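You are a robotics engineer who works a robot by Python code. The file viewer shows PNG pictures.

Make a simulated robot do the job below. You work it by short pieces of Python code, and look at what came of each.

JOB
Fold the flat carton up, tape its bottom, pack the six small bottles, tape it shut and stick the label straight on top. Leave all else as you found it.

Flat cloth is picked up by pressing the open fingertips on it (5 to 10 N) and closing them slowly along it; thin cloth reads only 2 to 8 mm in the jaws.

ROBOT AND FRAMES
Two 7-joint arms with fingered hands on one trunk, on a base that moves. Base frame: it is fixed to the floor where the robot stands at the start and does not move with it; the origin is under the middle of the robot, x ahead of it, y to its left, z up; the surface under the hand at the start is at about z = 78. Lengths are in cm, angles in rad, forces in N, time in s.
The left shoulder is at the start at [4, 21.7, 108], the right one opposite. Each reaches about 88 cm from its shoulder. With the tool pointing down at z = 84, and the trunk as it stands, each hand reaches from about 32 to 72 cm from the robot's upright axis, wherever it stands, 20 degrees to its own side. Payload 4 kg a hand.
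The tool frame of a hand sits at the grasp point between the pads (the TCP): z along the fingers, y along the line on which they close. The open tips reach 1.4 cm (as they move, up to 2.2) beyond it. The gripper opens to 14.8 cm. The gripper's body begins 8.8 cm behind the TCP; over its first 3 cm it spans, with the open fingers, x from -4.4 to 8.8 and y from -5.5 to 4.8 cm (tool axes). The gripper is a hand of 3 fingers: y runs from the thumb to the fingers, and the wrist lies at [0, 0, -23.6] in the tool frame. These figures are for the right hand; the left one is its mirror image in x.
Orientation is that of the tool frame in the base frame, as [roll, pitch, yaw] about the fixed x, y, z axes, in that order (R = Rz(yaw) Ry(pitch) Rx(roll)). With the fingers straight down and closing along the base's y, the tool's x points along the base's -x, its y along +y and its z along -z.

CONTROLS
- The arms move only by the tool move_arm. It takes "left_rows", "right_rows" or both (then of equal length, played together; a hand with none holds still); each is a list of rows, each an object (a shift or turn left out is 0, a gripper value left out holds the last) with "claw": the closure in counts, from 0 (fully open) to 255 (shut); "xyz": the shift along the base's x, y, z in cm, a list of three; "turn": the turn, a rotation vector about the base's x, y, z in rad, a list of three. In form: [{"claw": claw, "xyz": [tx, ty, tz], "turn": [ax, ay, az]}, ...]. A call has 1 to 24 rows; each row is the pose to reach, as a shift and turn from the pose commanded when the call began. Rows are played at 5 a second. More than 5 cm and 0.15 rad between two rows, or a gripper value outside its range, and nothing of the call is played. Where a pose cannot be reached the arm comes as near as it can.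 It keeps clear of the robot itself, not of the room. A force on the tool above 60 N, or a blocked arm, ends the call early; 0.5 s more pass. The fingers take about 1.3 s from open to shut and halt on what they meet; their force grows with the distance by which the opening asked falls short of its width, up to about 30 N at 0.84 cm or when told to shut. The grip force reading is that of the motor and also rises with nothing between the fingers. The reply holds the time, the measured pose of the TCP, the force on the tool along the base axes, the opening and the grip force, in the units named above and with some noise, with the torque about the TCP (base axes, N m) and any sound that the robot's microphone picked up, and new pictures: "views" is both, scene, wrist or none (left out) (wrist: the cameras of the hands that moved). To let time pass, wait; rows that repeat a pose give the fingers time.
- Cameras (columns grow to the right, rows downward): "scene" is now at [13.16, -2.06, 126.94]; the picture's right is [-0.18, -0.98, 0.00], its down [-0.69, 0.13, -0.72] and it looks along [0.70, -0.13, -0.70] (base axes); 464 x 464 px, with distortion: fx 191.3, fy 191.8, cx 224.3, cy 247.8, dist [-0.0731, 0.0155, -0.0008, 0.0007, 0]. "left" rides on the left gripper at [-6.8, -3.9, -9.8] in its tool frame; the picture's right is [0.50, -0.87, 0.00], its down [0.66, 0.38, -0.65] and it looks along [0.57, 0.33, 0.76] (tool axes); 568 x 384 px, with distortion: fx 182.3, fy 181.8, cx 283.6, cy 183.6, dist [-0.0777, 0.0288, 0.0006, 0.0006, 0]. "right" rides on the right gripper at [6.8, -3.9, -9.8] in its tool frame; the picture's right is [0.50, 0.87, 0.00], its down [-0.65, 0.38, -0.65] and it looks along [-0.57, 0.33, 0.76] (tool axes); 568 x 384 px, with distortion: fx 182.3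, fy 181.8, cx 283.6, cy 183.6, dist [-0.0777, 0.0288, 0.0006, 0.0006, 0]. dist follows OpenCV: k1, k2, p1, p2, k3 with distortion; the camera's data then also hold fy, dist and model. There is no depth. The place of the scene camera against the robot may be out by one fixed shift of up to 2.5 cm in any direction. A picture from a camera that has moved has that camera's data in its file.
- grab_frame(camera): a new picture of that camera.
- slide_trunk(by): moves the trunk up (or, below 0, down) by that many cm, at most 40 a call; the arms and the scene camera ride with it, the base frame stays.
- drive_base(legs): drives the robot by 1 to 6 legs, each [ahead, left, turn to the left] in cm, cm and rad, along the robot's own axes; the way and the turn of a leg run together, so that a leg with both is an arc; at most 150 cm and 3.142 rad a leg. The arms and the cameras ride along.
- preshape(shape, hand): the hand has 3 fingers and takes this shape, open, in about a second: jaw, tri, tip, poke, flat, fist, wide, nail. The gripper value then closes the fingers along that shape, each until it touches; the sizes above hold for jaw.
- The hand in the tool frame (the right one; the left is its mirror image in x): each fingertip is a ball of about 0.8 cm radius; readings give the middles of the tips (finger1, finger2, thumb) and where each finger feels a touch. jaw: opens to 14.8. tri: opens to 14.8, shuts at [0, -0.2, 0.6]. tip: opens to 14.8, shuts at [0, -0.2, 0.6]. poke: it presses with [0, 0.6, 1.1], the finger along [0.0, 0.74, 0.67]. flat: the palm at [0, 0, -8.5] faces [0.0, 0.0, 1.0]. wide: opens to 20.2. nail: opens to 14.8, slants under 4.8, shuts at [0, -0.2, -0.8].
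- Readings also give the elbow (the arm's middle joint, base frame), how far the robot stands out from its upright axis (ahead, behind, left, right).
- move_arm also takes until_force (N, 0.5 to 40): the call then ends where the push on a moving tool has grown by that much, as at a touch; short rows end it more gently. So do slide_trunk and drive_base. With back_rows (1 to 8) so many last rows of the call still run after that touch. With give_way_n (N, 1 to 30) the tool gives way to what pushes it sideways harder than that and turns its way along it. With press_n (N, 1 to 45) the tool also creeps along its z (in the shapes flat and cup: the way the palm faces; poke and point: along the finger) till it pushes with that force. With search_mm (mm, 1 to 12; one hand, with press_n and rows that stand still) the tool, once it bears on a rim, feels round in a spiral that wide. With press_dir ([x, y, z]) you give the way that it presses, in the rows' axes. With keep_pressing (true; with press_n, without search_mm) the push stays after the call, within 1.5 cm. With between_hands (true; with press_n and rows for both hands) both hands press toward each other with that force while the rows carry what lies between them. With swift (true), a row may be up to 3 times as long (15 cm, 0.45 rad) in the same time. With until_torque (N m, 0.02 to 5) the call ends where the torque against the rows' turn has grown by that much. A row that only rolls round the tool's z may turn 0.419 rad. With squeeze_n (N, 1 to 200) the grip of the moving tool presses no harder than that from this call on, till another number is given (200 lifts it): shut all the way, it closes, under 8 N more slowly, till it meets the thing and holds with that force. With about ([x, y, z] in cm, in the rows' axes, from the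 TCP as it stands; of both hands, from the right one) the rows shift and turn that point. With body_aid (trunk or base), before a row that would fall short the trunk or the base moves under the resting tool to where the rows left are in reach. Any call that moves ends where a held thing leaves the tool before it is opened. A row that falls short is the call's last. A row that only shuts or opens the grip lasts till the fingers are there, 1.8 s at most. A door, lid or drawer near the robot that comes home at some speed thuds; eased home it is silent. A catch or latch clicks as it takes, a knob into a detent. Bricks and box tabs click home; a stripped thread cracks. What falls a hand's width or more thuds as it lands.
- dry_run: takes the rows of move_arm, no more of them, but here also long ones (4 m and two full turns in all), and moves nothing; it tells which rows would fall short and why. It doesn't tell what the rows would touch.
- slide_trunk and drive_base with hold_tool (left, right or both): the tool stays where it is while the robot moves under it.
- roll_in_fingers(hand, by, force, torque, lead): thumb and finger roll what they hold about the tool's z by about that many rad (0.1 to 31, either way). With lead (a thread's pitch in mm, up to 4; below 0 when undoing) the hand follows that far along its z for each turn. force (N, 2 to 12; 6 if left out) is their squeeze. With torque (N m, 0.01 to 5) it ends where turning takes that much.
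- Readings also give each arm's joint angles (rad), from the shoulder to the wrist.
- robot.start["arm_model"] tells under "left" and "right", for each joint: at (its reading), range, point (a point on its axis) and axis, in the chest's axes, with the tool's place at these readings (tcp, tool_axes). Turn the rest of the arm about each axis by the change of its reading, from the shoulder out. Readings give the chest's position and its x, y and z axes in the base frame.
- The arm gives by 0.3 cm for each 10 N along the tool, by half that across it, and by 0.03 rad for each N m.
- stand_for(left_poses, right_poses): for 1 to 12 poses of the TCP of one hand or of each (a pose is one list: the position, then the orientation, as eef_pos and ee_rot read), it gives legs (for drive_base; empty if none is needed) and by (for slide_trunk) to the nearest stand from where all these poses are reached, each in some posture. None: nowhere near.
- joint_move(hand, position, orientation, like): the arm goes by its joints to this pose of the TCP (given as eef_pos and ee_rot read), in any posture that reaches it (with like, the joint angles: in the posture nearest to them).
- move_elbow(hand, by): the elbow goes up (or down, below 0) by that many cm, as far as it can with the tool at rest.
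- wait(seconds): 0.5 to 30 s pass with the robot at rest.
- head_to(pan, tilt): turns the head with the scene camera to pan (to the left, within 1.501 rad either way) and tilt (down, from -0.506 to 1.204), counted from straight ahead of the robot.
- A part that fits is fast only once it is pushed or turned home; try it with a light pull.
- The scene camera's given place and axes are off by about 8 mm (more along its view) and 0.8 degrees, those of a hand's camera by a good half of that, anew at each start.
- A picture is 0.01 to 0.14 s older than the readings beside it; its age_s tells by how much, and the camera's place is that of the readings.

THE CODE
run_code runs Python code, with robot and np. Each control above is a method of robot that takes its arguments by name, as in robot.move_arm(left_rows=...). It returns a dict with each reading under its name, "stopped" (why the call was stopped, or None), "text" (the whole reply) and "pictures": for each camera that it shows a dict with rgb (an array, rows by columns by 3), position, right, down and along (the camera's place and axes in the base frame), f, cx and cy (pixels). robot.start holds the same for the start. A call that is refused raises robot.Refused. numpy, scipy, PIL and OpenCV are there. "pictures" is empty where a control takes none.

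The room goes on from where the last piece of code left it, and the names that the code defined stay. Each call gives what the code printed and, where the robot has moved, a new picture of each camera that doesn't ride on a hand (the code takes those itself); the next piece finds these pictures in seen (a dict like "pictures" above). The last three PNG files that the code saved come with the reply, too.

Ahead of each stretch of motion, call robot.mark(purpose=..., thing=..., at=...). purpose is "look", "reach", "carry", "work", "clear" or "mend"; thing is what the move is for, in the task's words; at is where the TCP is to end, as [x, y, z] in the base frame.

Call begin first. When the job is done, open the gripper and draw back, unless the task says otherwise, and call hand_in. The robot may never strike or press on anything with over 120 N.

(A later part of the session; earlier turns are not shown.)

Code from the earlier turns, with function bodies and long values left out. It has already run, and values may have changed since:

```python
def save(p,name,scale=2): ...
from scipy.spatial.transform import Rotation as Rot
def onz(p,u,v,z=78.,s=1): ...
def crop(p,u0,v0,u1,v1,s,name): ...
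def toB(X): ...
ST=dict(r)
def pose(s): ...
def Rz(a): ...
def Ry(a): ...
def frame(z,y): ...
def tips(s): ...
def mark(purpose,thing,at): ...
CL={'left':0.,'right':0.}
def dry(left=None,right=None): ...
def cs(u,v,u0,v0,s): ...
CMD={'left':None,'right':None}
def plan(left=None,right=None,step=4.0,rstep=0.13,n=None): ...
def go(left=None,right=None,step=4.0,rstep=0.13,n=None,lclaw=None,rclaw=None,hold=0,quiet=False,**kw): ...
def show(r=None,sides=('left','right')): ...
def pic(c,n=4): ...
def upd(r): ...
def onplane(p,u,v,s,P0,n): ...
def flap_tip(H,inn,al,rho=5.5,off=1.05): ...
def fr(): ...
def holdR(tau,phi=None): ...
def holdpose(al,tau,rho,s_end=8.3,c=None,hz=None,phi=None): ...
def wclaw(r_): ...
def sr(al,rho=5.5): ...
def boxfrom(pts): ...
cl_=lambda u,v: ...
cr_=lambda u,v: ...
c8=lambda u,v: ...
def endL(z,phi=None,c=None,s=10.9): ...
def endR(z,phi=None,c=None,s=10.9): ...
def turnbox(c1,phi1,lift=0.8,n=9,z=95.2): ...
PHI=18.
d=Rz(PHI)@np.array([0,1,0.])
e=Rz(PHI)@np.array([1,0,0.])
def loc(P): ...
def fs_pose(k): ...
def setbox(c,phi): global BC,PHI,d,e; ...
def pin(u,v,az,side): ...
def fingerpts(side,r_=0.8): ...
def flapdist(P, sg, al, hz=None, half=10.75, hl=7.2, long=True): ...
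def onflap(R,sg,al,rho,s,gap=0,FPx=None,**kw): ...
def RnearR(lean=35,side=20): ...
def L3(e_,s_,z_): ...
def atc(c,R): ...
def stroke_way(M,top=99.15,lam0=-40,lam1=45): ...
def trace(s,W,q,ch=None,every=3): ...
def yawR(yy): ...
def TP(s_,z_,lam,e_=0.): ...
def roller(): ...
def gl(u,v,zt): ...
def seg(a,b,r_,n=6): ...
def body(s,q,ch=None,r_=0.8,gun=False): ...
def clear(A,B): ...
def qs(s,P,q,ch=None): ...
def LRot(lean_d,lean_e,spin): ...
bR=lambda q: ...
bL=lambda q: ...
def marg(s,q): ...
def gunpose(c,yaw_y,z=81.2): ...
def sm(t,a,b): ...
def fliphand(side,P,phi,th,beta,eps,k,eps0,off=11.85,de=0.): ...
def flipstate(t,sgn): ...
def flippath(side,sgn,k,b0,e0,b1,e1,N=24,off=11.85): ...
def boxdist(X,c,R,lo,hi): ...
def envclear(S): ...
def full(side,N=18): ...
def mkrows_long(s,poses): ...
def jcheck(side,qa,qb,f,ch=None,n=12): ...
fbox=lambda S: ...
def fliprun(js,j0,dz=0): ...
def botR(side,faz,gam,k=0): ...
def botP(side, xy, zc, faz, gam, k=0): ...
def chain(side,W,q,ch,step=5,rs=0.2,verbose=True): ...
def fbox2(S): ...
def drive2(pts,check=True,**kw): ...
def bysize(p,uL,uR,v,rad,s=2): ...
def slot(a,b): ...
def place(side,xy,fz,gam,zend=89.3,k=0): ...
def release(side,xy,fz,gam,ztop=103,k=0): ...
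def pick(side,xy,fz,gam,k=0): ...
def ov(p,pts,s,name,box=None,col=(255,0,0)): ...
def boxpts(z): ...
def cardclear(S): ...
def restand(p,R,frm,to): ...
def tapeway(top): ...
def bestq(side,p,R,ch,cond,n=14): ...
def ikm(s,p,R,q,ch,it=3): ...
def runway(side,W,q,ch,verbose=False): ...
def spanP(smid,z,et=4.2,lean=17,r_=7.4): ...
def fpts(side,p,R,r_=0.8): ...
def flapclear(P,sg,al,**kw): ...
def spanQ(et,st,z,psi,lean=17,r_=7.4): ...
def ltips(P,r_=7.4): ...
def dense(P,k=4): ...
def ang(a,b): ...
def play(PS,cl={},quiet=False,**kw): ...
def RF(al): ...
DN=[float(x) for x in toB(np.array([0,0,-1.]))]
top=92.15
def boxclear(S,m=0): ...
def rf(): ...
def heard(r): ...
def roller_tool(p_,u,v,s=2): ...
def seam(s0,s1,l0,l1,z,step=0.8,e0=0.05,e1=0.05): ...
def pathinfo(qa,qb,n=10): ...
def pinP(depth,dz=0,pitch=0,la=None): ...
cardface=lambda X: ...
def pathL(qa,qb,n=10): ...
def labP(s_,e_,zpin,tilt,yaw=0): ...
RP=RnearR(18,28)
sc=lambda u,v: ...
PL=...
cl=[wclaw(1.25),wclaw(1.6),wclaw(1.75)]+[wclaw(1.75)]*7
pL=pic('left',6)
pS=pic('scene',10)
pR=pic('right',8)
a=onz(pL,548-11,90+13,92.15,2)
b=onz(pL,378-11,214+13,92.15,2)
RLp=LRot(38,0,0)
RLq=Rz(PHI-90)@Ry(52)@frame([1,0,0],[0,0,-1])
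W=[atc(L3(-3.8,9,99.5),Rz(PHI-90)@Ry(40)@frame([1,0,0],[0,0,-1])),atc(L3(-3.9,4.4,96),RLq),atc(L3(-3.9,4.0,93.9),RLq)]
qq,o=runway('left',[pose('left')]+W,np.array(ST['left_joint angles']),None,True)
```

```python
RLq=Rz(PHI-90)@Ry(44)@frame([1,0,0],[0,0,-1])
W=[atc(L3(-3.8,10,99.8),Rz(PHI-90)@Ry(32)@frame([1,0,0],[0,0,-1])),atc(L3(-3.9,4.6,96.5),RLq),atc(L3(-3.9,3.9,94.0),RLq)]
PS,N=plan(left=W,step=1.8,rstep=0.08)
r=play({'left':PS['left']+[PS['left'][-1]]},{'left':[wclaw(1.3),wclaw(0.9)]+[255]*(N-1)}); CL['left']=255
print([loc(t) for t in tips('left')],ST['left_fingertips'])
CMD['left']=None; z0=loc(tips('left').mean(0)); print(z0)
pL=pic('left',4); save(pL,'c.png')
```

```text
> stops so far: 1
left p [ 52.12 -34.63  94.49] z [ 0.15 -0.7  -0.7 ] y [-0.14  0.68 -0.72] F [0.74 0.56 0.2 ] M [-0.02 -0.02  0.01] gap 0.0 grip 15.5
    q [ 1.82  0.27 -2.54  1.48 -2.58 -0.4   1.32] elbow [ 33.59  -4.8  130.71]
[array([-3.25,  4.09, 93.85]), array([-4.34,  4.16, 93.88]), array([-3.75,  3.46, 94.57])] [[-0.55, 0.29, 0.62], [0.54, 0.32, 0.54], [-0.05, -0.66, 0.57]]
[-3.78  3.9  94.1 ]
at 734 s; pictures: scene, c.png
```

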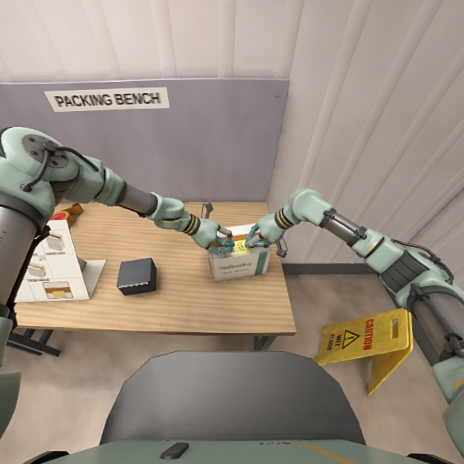

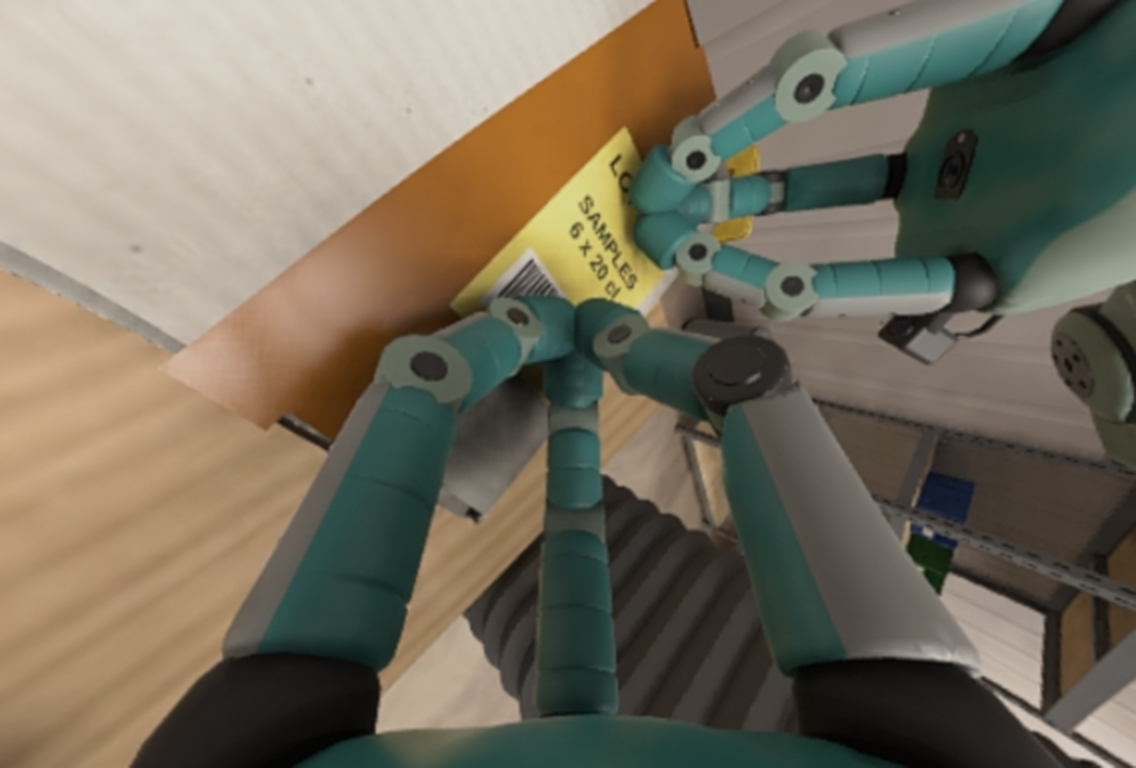

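```python
def labang():
    pL=pic('left',8); pR=pic('right',8); return pL,pR
v=lambda x: [float(a) for a in toB(np.array(x,float))]
r=upd(robot.move_arm(left_rows=[{'xyz':v([0,0,-0.25])},{'xyz':v([0,0,-0.45])}]))
r=upd(robot.move_arm(left_rows=[{}]*6+[{'xyz':v(k*e)} for k in (0.15,0.3,0.45,0.55,0.55,0.55)],press_n=2,press_dir=DN)); show(r); print([loc(t) for t in tips('left')])
pL,pR=labang(); save(pL,'c.png'); crop(pR,255,95,405,185,7,'b.png')
```

```text
> left_mean force: [-0.38, -0.18, 2.23]
  > right_mean force: [-1.07, 0.31, 9.23]
  > stops so far: 1
left p [ 52.66 -34.55  93.76] z [ 0.15 -0.7  -0.7 ] y [-0.14  0.68 -0.72] F [-0.82 -0.02  2.4 ] M [-0.06 -0.04  0.02] gap 0.0 grip 15.1
    q [ 1.8   0.26 -2.54  1.45 -2.58 -0.42  1.32] elbow [ 33.5   -4.83 129.88]
right p [ 53.86 -42.31  93.7 ] z [ 0.17  0.52 -0.84] y [0.18 0.82 0.54] F [-1.63  0.05  9.  ] M [0.06 0.03 0.02] gap 0.01 grip 29.3
    q [ 1.12  0.55 -1.14  1.47  1.81 -1.39 -0.15] elbow [ 28.59 -73.01 110.97]
[array([-2.71,  4.05, 93.12]), array([-3.8 ,  4.13, 93.15]), array([-3.21,  3.43, 93.84])]
at 738 s; pictures: scene, c.png, b.png
```

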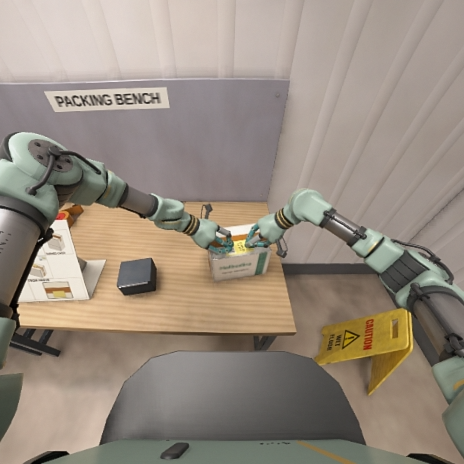

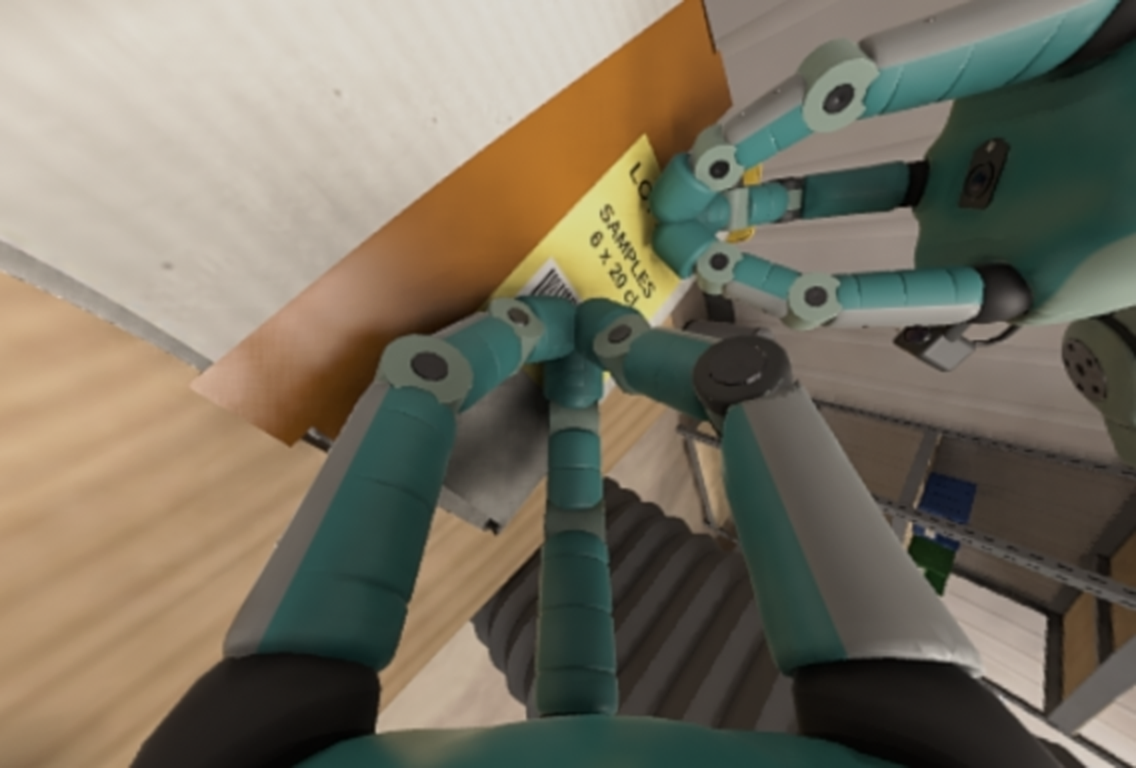

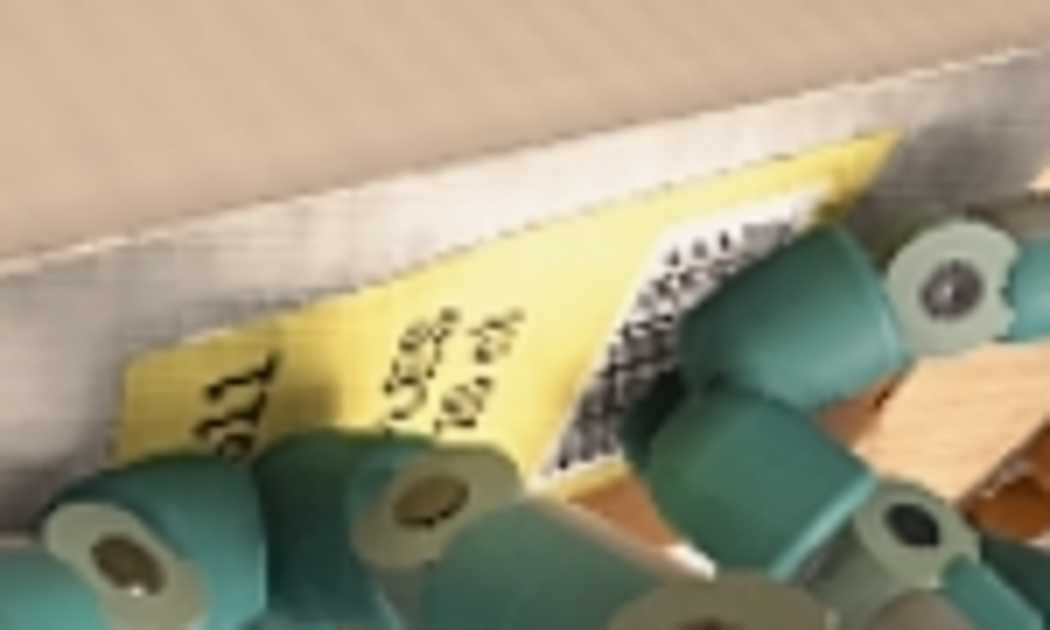

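```python
mark('clear','label',[46,-60,108])
CMD['right']=None; CMD['left']=None
r=go(right=[atc(L3(-3.5,-4,96.5),RP),atc(L3(-6,-14,103),RP),(np.array([46,-62,108.]),RP)],step=4,rclaw=120,quiet=True); print(r['stopped'],pose('right')[0])
c0=loc(tips('left')[:2].mean(0)); print(c0)
way=[(c0[0],c0[1]),(-4.9,4.3),(-4.6,-3.2),(-1.8,-3.2),(-2.1,4.3)]
pts=[]
for a,b in zip(way[:-1],way[1:]):
    n=int(np.ceil(np.hypot(b[0]-a[0],b[1]-a[1])/1.1)); pts+=[(a[0]+(b[0]-a[0])*t,a[1]+(b[1]-a[1])*t) for t in np.linspace(0,1,n+1)[1:]]
rows=[{'xyz':v([0,0,0])}]*3+[{'xyz':v((x-c0[0])*e+(y-c0[1])*d)} for x,y in pts]; print(len(rows))
t=robot.dry_run(left_rows=rows)['text']; print(t)
```

```text
None [ 46.08 -62.18 107.48]
[-3.23  4.09 93.28]
22
every row is in reach
left fingertips at the last pose, as now bent (base frame): [[60.3, -21.8, 93.2], [59.4, -22.2, 93.2], [60.1, -22.6, 93.8]]
at 740 s; pictures: scene
```

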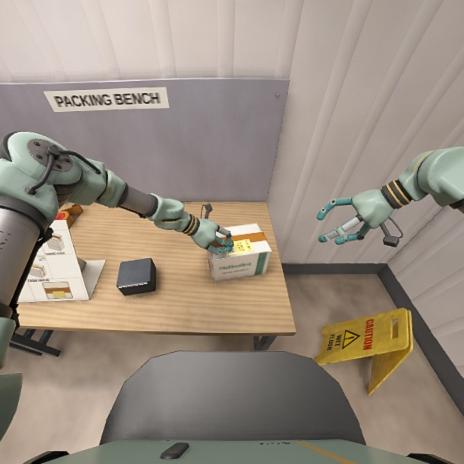

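```python
mark('work','label',atc(L3(-2.1,4.3,93.3),RLq)[0])
r=upd(robot.move_arm(left_rows=rows+[rows[-1]]*2,press_n=8,press_dir=DN)); show(r); print([loc(t) for t in tips('left')])
pL,pR=labang(); save(pL,'c.png'); pS=pic('scene',10); crop(pS,198,210,280,280,12,'a.png')
```

```text
> left_mean force: [1.3, -2.2, 7.06]
  > right_mean force: [0.05, 0.06, 0.0]
  > stops so far: 1
left p [ 53.81 -34.32  93.79] z [ 0.15 -0.71 -0.69] y [-0.14  0.68 -0.72] F [-0.52 -2.85  8.8 ] M [-0.06 -0.03  0.  ] gap 0.0 grip 15.2
    q [ 1.79  0.24 -2.57  1.38 -2.52 -0.48  1.31] elbow [ 33.81  -5.56 130.  ]
right p [ 46.18 -62.27 107.22] z [ 0.17  0.52 -0.84] y [0.18 0.82 0.54] F [-0.73 -0.05  0.5 ] M [0.03 0.   0.02] gap 7.81 grip 0.1
    q [ 1.27  1.08 -1.04  1.74  2.3  -1.66 -0.2 ] elbow [ 17.76 -87.02 120.13]
[array([-1.47,  3.88, 93.33]), array([-2.58,  4.  , 93.32]), array([-2.07,  3.36, 93.83])]
at 745 s; pictures: scene, c.png, a.png
```

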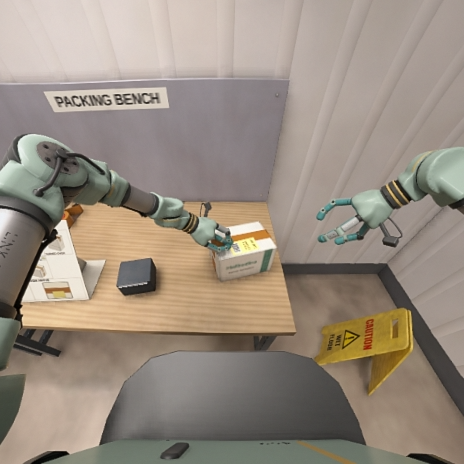

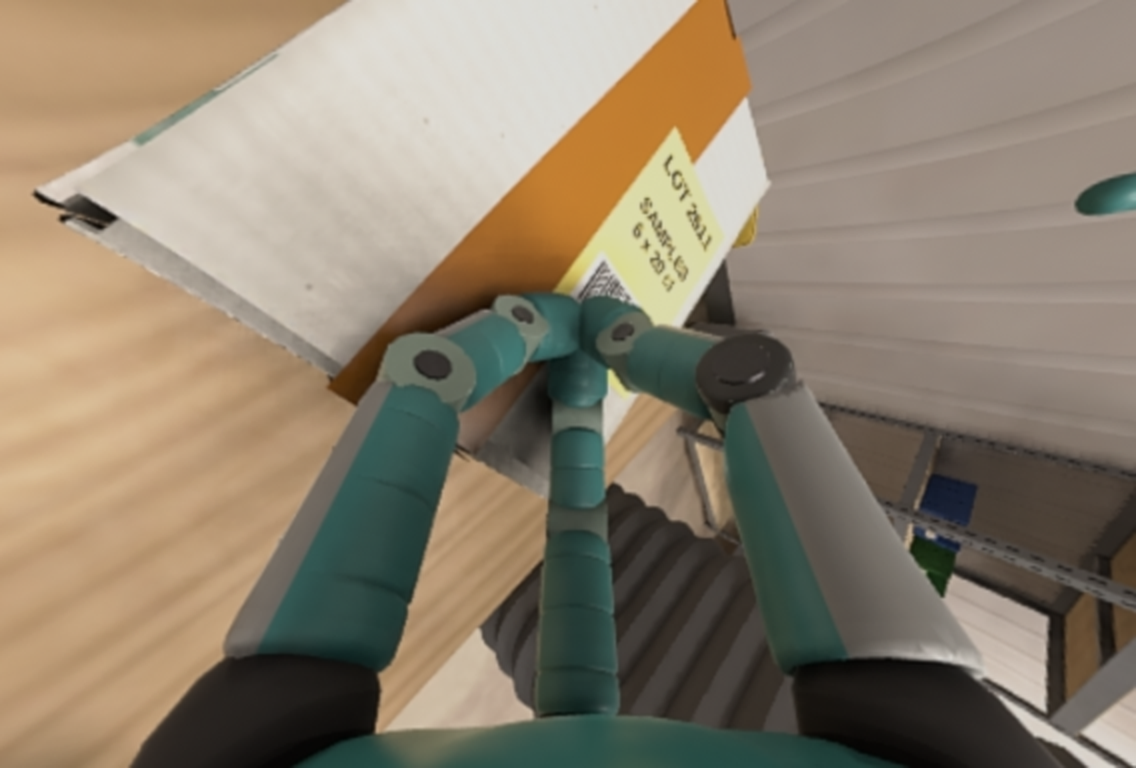

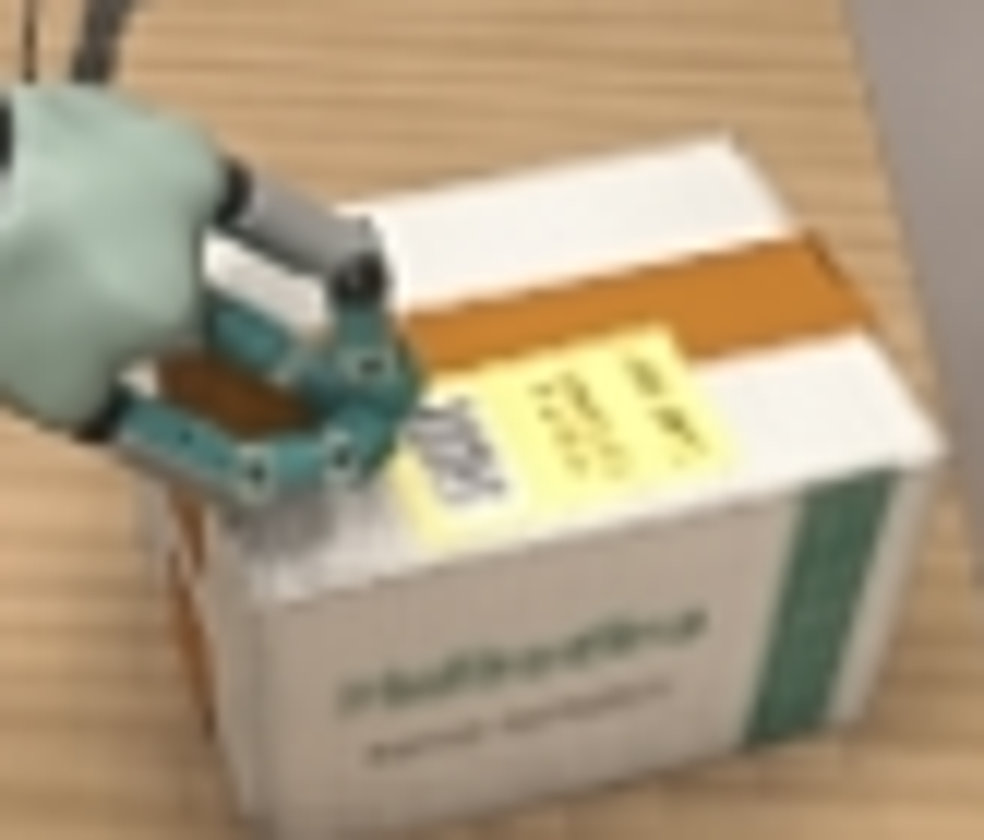

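```python
mark('clear','label',[44,-12,110])
CMD['left']=None
W=[atc(L3(-2.1,5,96.5),RLq),atc(L3(-4,14,104),Rz(PHI-85)@Ry(38)@frame([1,0,0],[0,0,-1])),(np.array([45,-13,108.]),Rz(PHI-78)@Ry(32)@frame([1,0,0],[0,0,-1]))]
dry(left=W)
PS,N=plan(left=W,step=3.2)
cl=[255+(wclaw(4.5)-255)*np.clip((i-1)/(N-3),0,1) for i in range(N)]; CL['left']=cl[-1]
r=play(PS,{'left':cl})
pL,pR=labang(); pS=pic('scene',12); save(pL,'c.png'); save(pR,'b.png'); crop(pS,203,215,285,285,12,'a.png')
```

```text
left hand would fall short: row 7, 8 (row 7: joint 3, 5 at its end (1 is at the shoulder); short by 3.2 cm and 0.035 rad; another posture of the arm reaches the last pose; with body_aid the robot looks for a place from which the rows are in reach)
left fingertips at the last pose, as now bent (base frame): [[47.4, -2.9, 107.1], [46.4, -3.5, 107.0], [47.1, -3.6, 107.8]]
left off target by [ 2.4  -5.48 -2.4 ]
  > left hand out of reach, approached as far as the arm can: row 8 (row 8: joint 3, 5 at its end (1 is at the shoulder); short by 3.4 cm and 0.035 rad)
  > stops so far: 1
left p [ 47.4  -18.48 105.6 ] z [ 0.29 -0.77 -0.57] y [-0.2   0.53 -0.82] F [ 0.31  0.03 -0.6 ] M [0.02 0.03 0.01] gap 7.3 grip 0.1
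    q [ 2.1   0.84 -2.56  1.85 -2.87 -0.43  1.48] elbow [ 21.44  13.36 135.26]
at 747 s; pictures: scene, c.png, b.png, a.png
```

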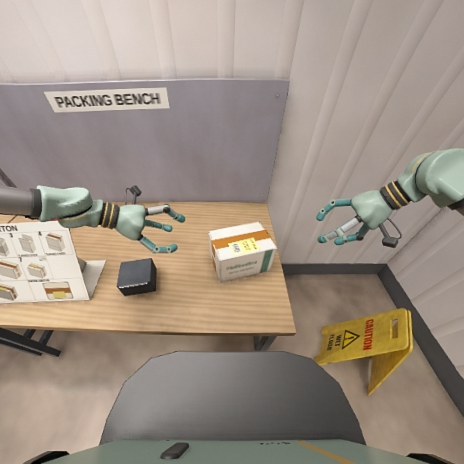

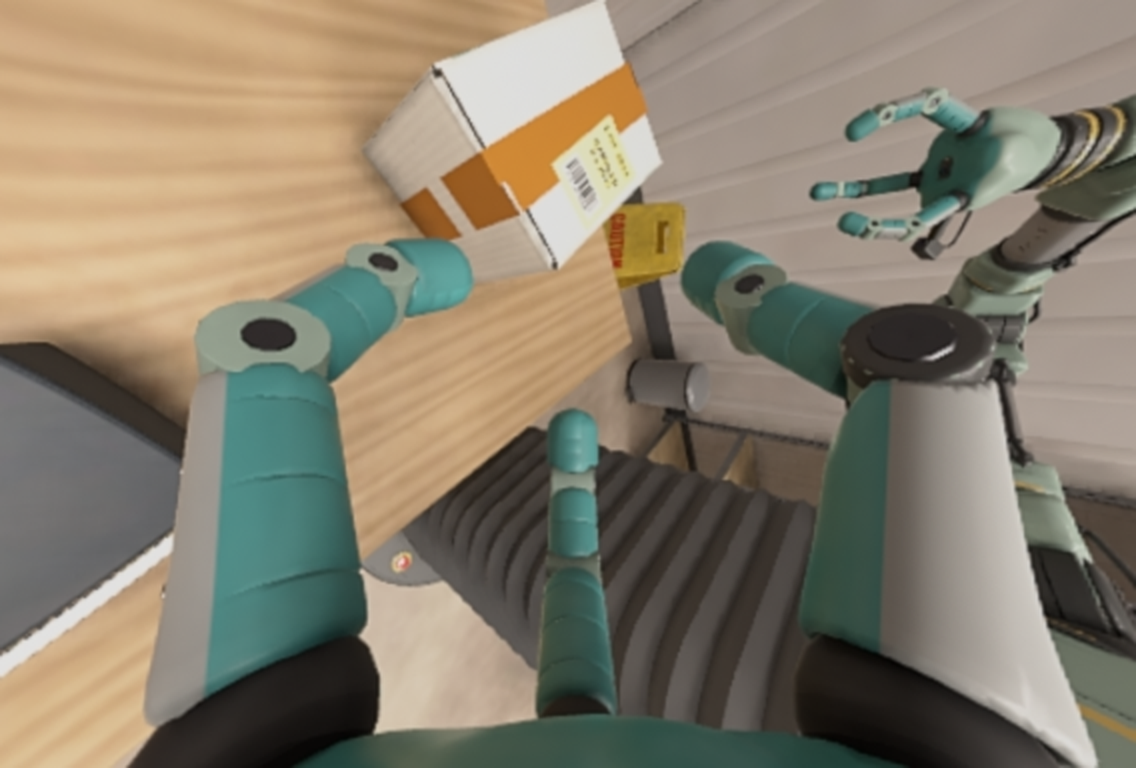

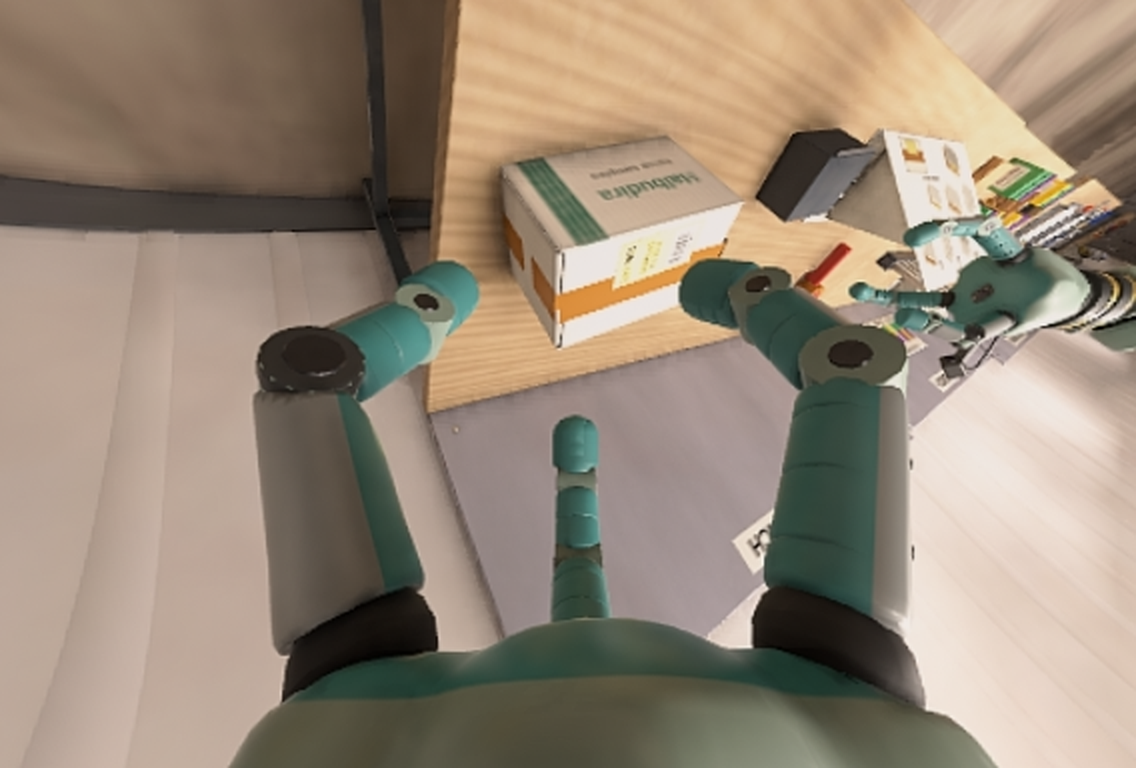

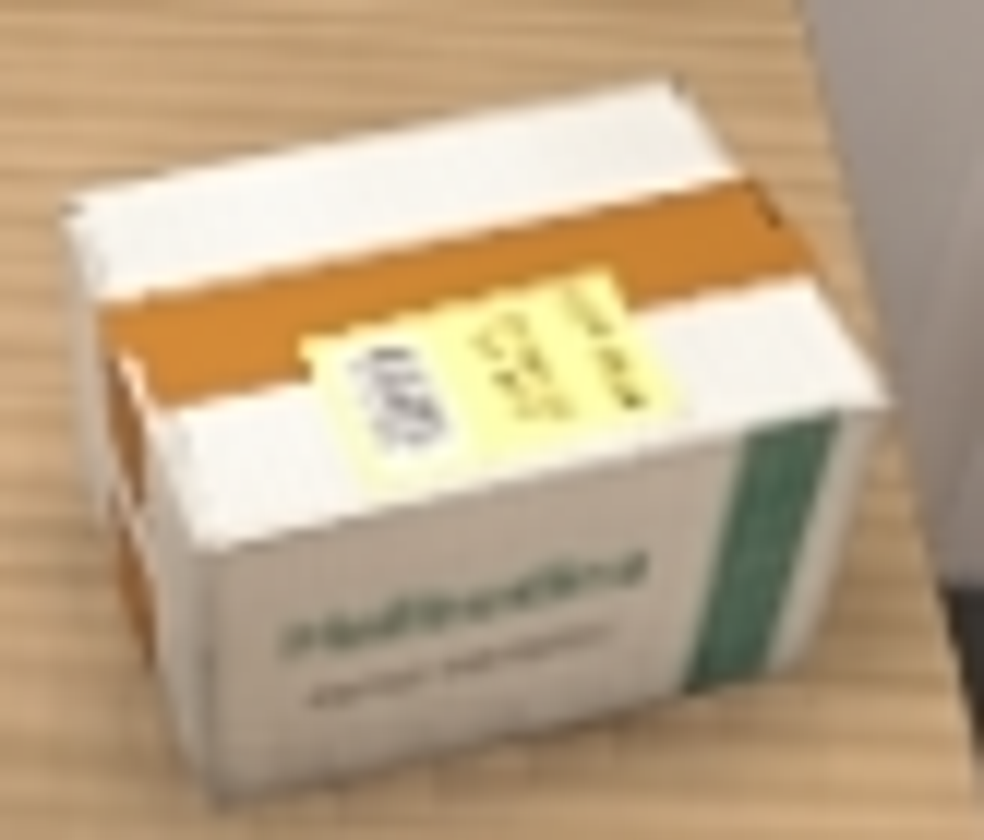

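```python
s2=lambda u,v,z=92.2: onz(pS,*cs(u,v,203,215,12)[:2],z,1)
print('label far edge',ang(s2(610,265),s2(298,340)),'tape far edge',ang(s2(748,177),s2(100,308)),'near box edge',ang(s2(890,403),s2(200,555)))
l2=lambda u,v,z=92.2: onz(pL,u-8,v+10,z,2)
print('left cam: label',ang(l2(611,114),l2(552,165)),'tape',ang(l2(628,63),l2(481,152)))
print('corners',[s2(*uv).round(1) for uv in [(200,555),(890,403),(672,77),(62,200)]])
print('tail right',onplane(pR,533,270,2,s2(890,403),Rz(16)@np.array([0,1.,0])).round(1))
for nm,uv,z in [('card bottom right',(90,299),78.05),('card top right',(76,219),104.4),('printer near right',(156,290),78.05)]:
    print(nm,onz(pS,*uv,z,1).round(1))
crop(pL,190,0,345,140,6,'c.png'); crop(pR,240,55,440,185,5,'b.png'); save(pS,'a.png')
```

```text
label far edge 18.949877719083602 tape far edge 16.70267833739365 near box edge 16.32498841742465
left cam: label 18.79758554897272 tape 15.811661822787812
corners [array([ 47.1, -32. ,  92.2]), array([ 53.1, -52.4,  92.2]), array([ 67.7, -47.5,  92.2]), array([ 61.3, -27.1,  92.2])]
tail right [ 59.6 -50.6  86.7]
card bottom right [38.6 17.2 78. ]
card top right [ 53.9  15.1 104.4]
printer near right [43.3 -7.5 78. ]
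at 747 s; pictures: c.png, b.png, a.png
```

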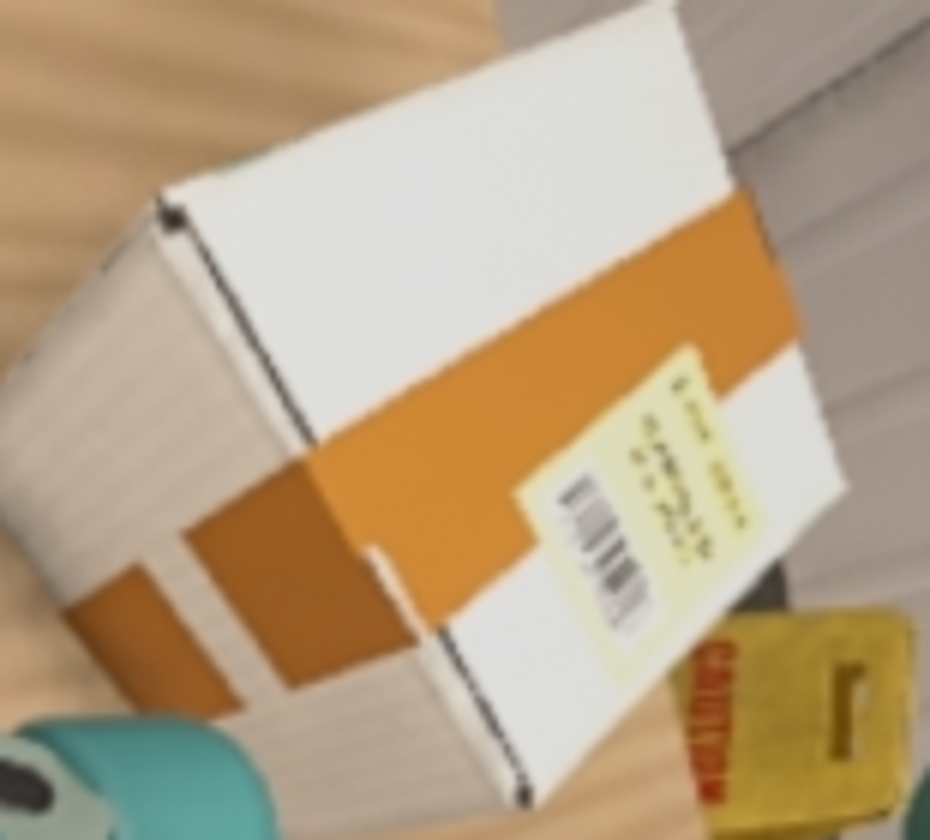

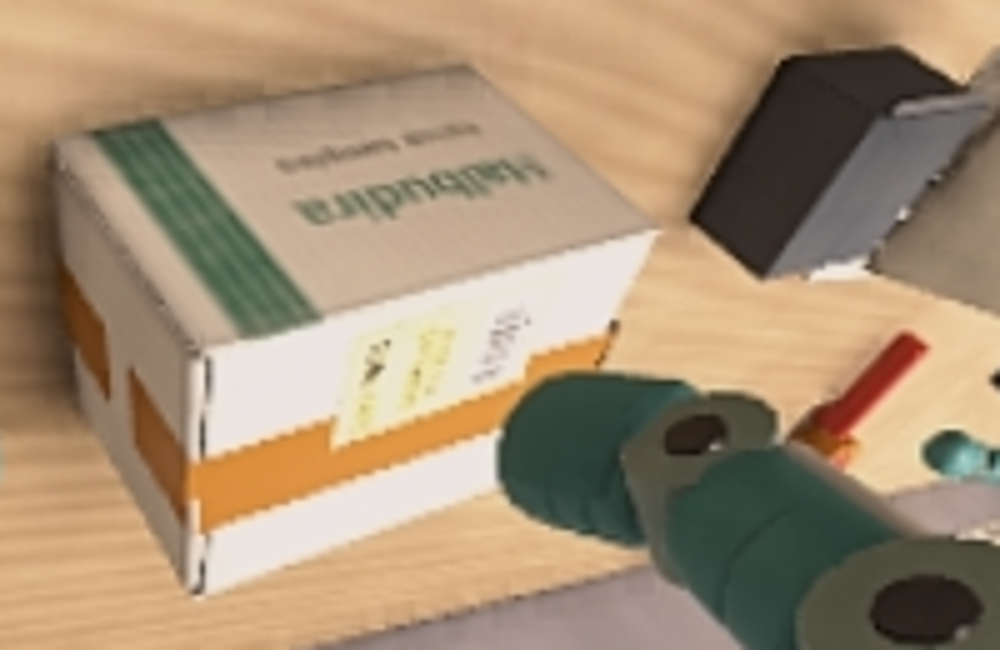

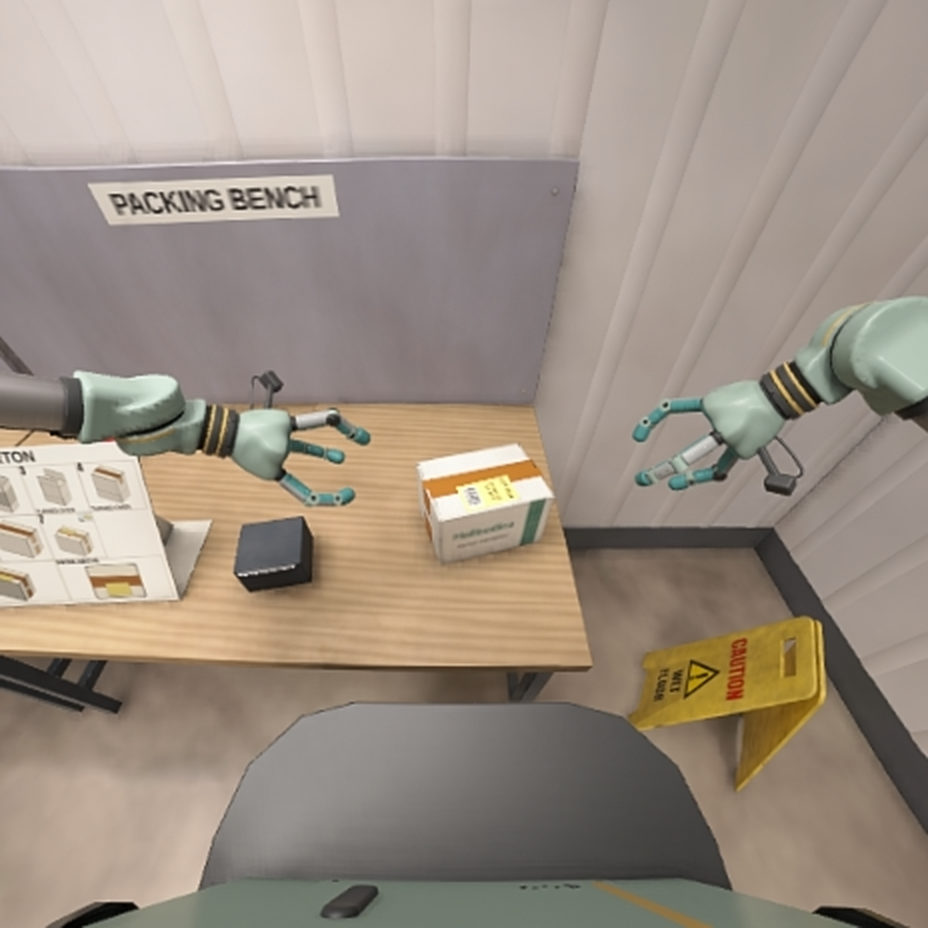

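Request:
hand_in()

```text
Handed in.
```

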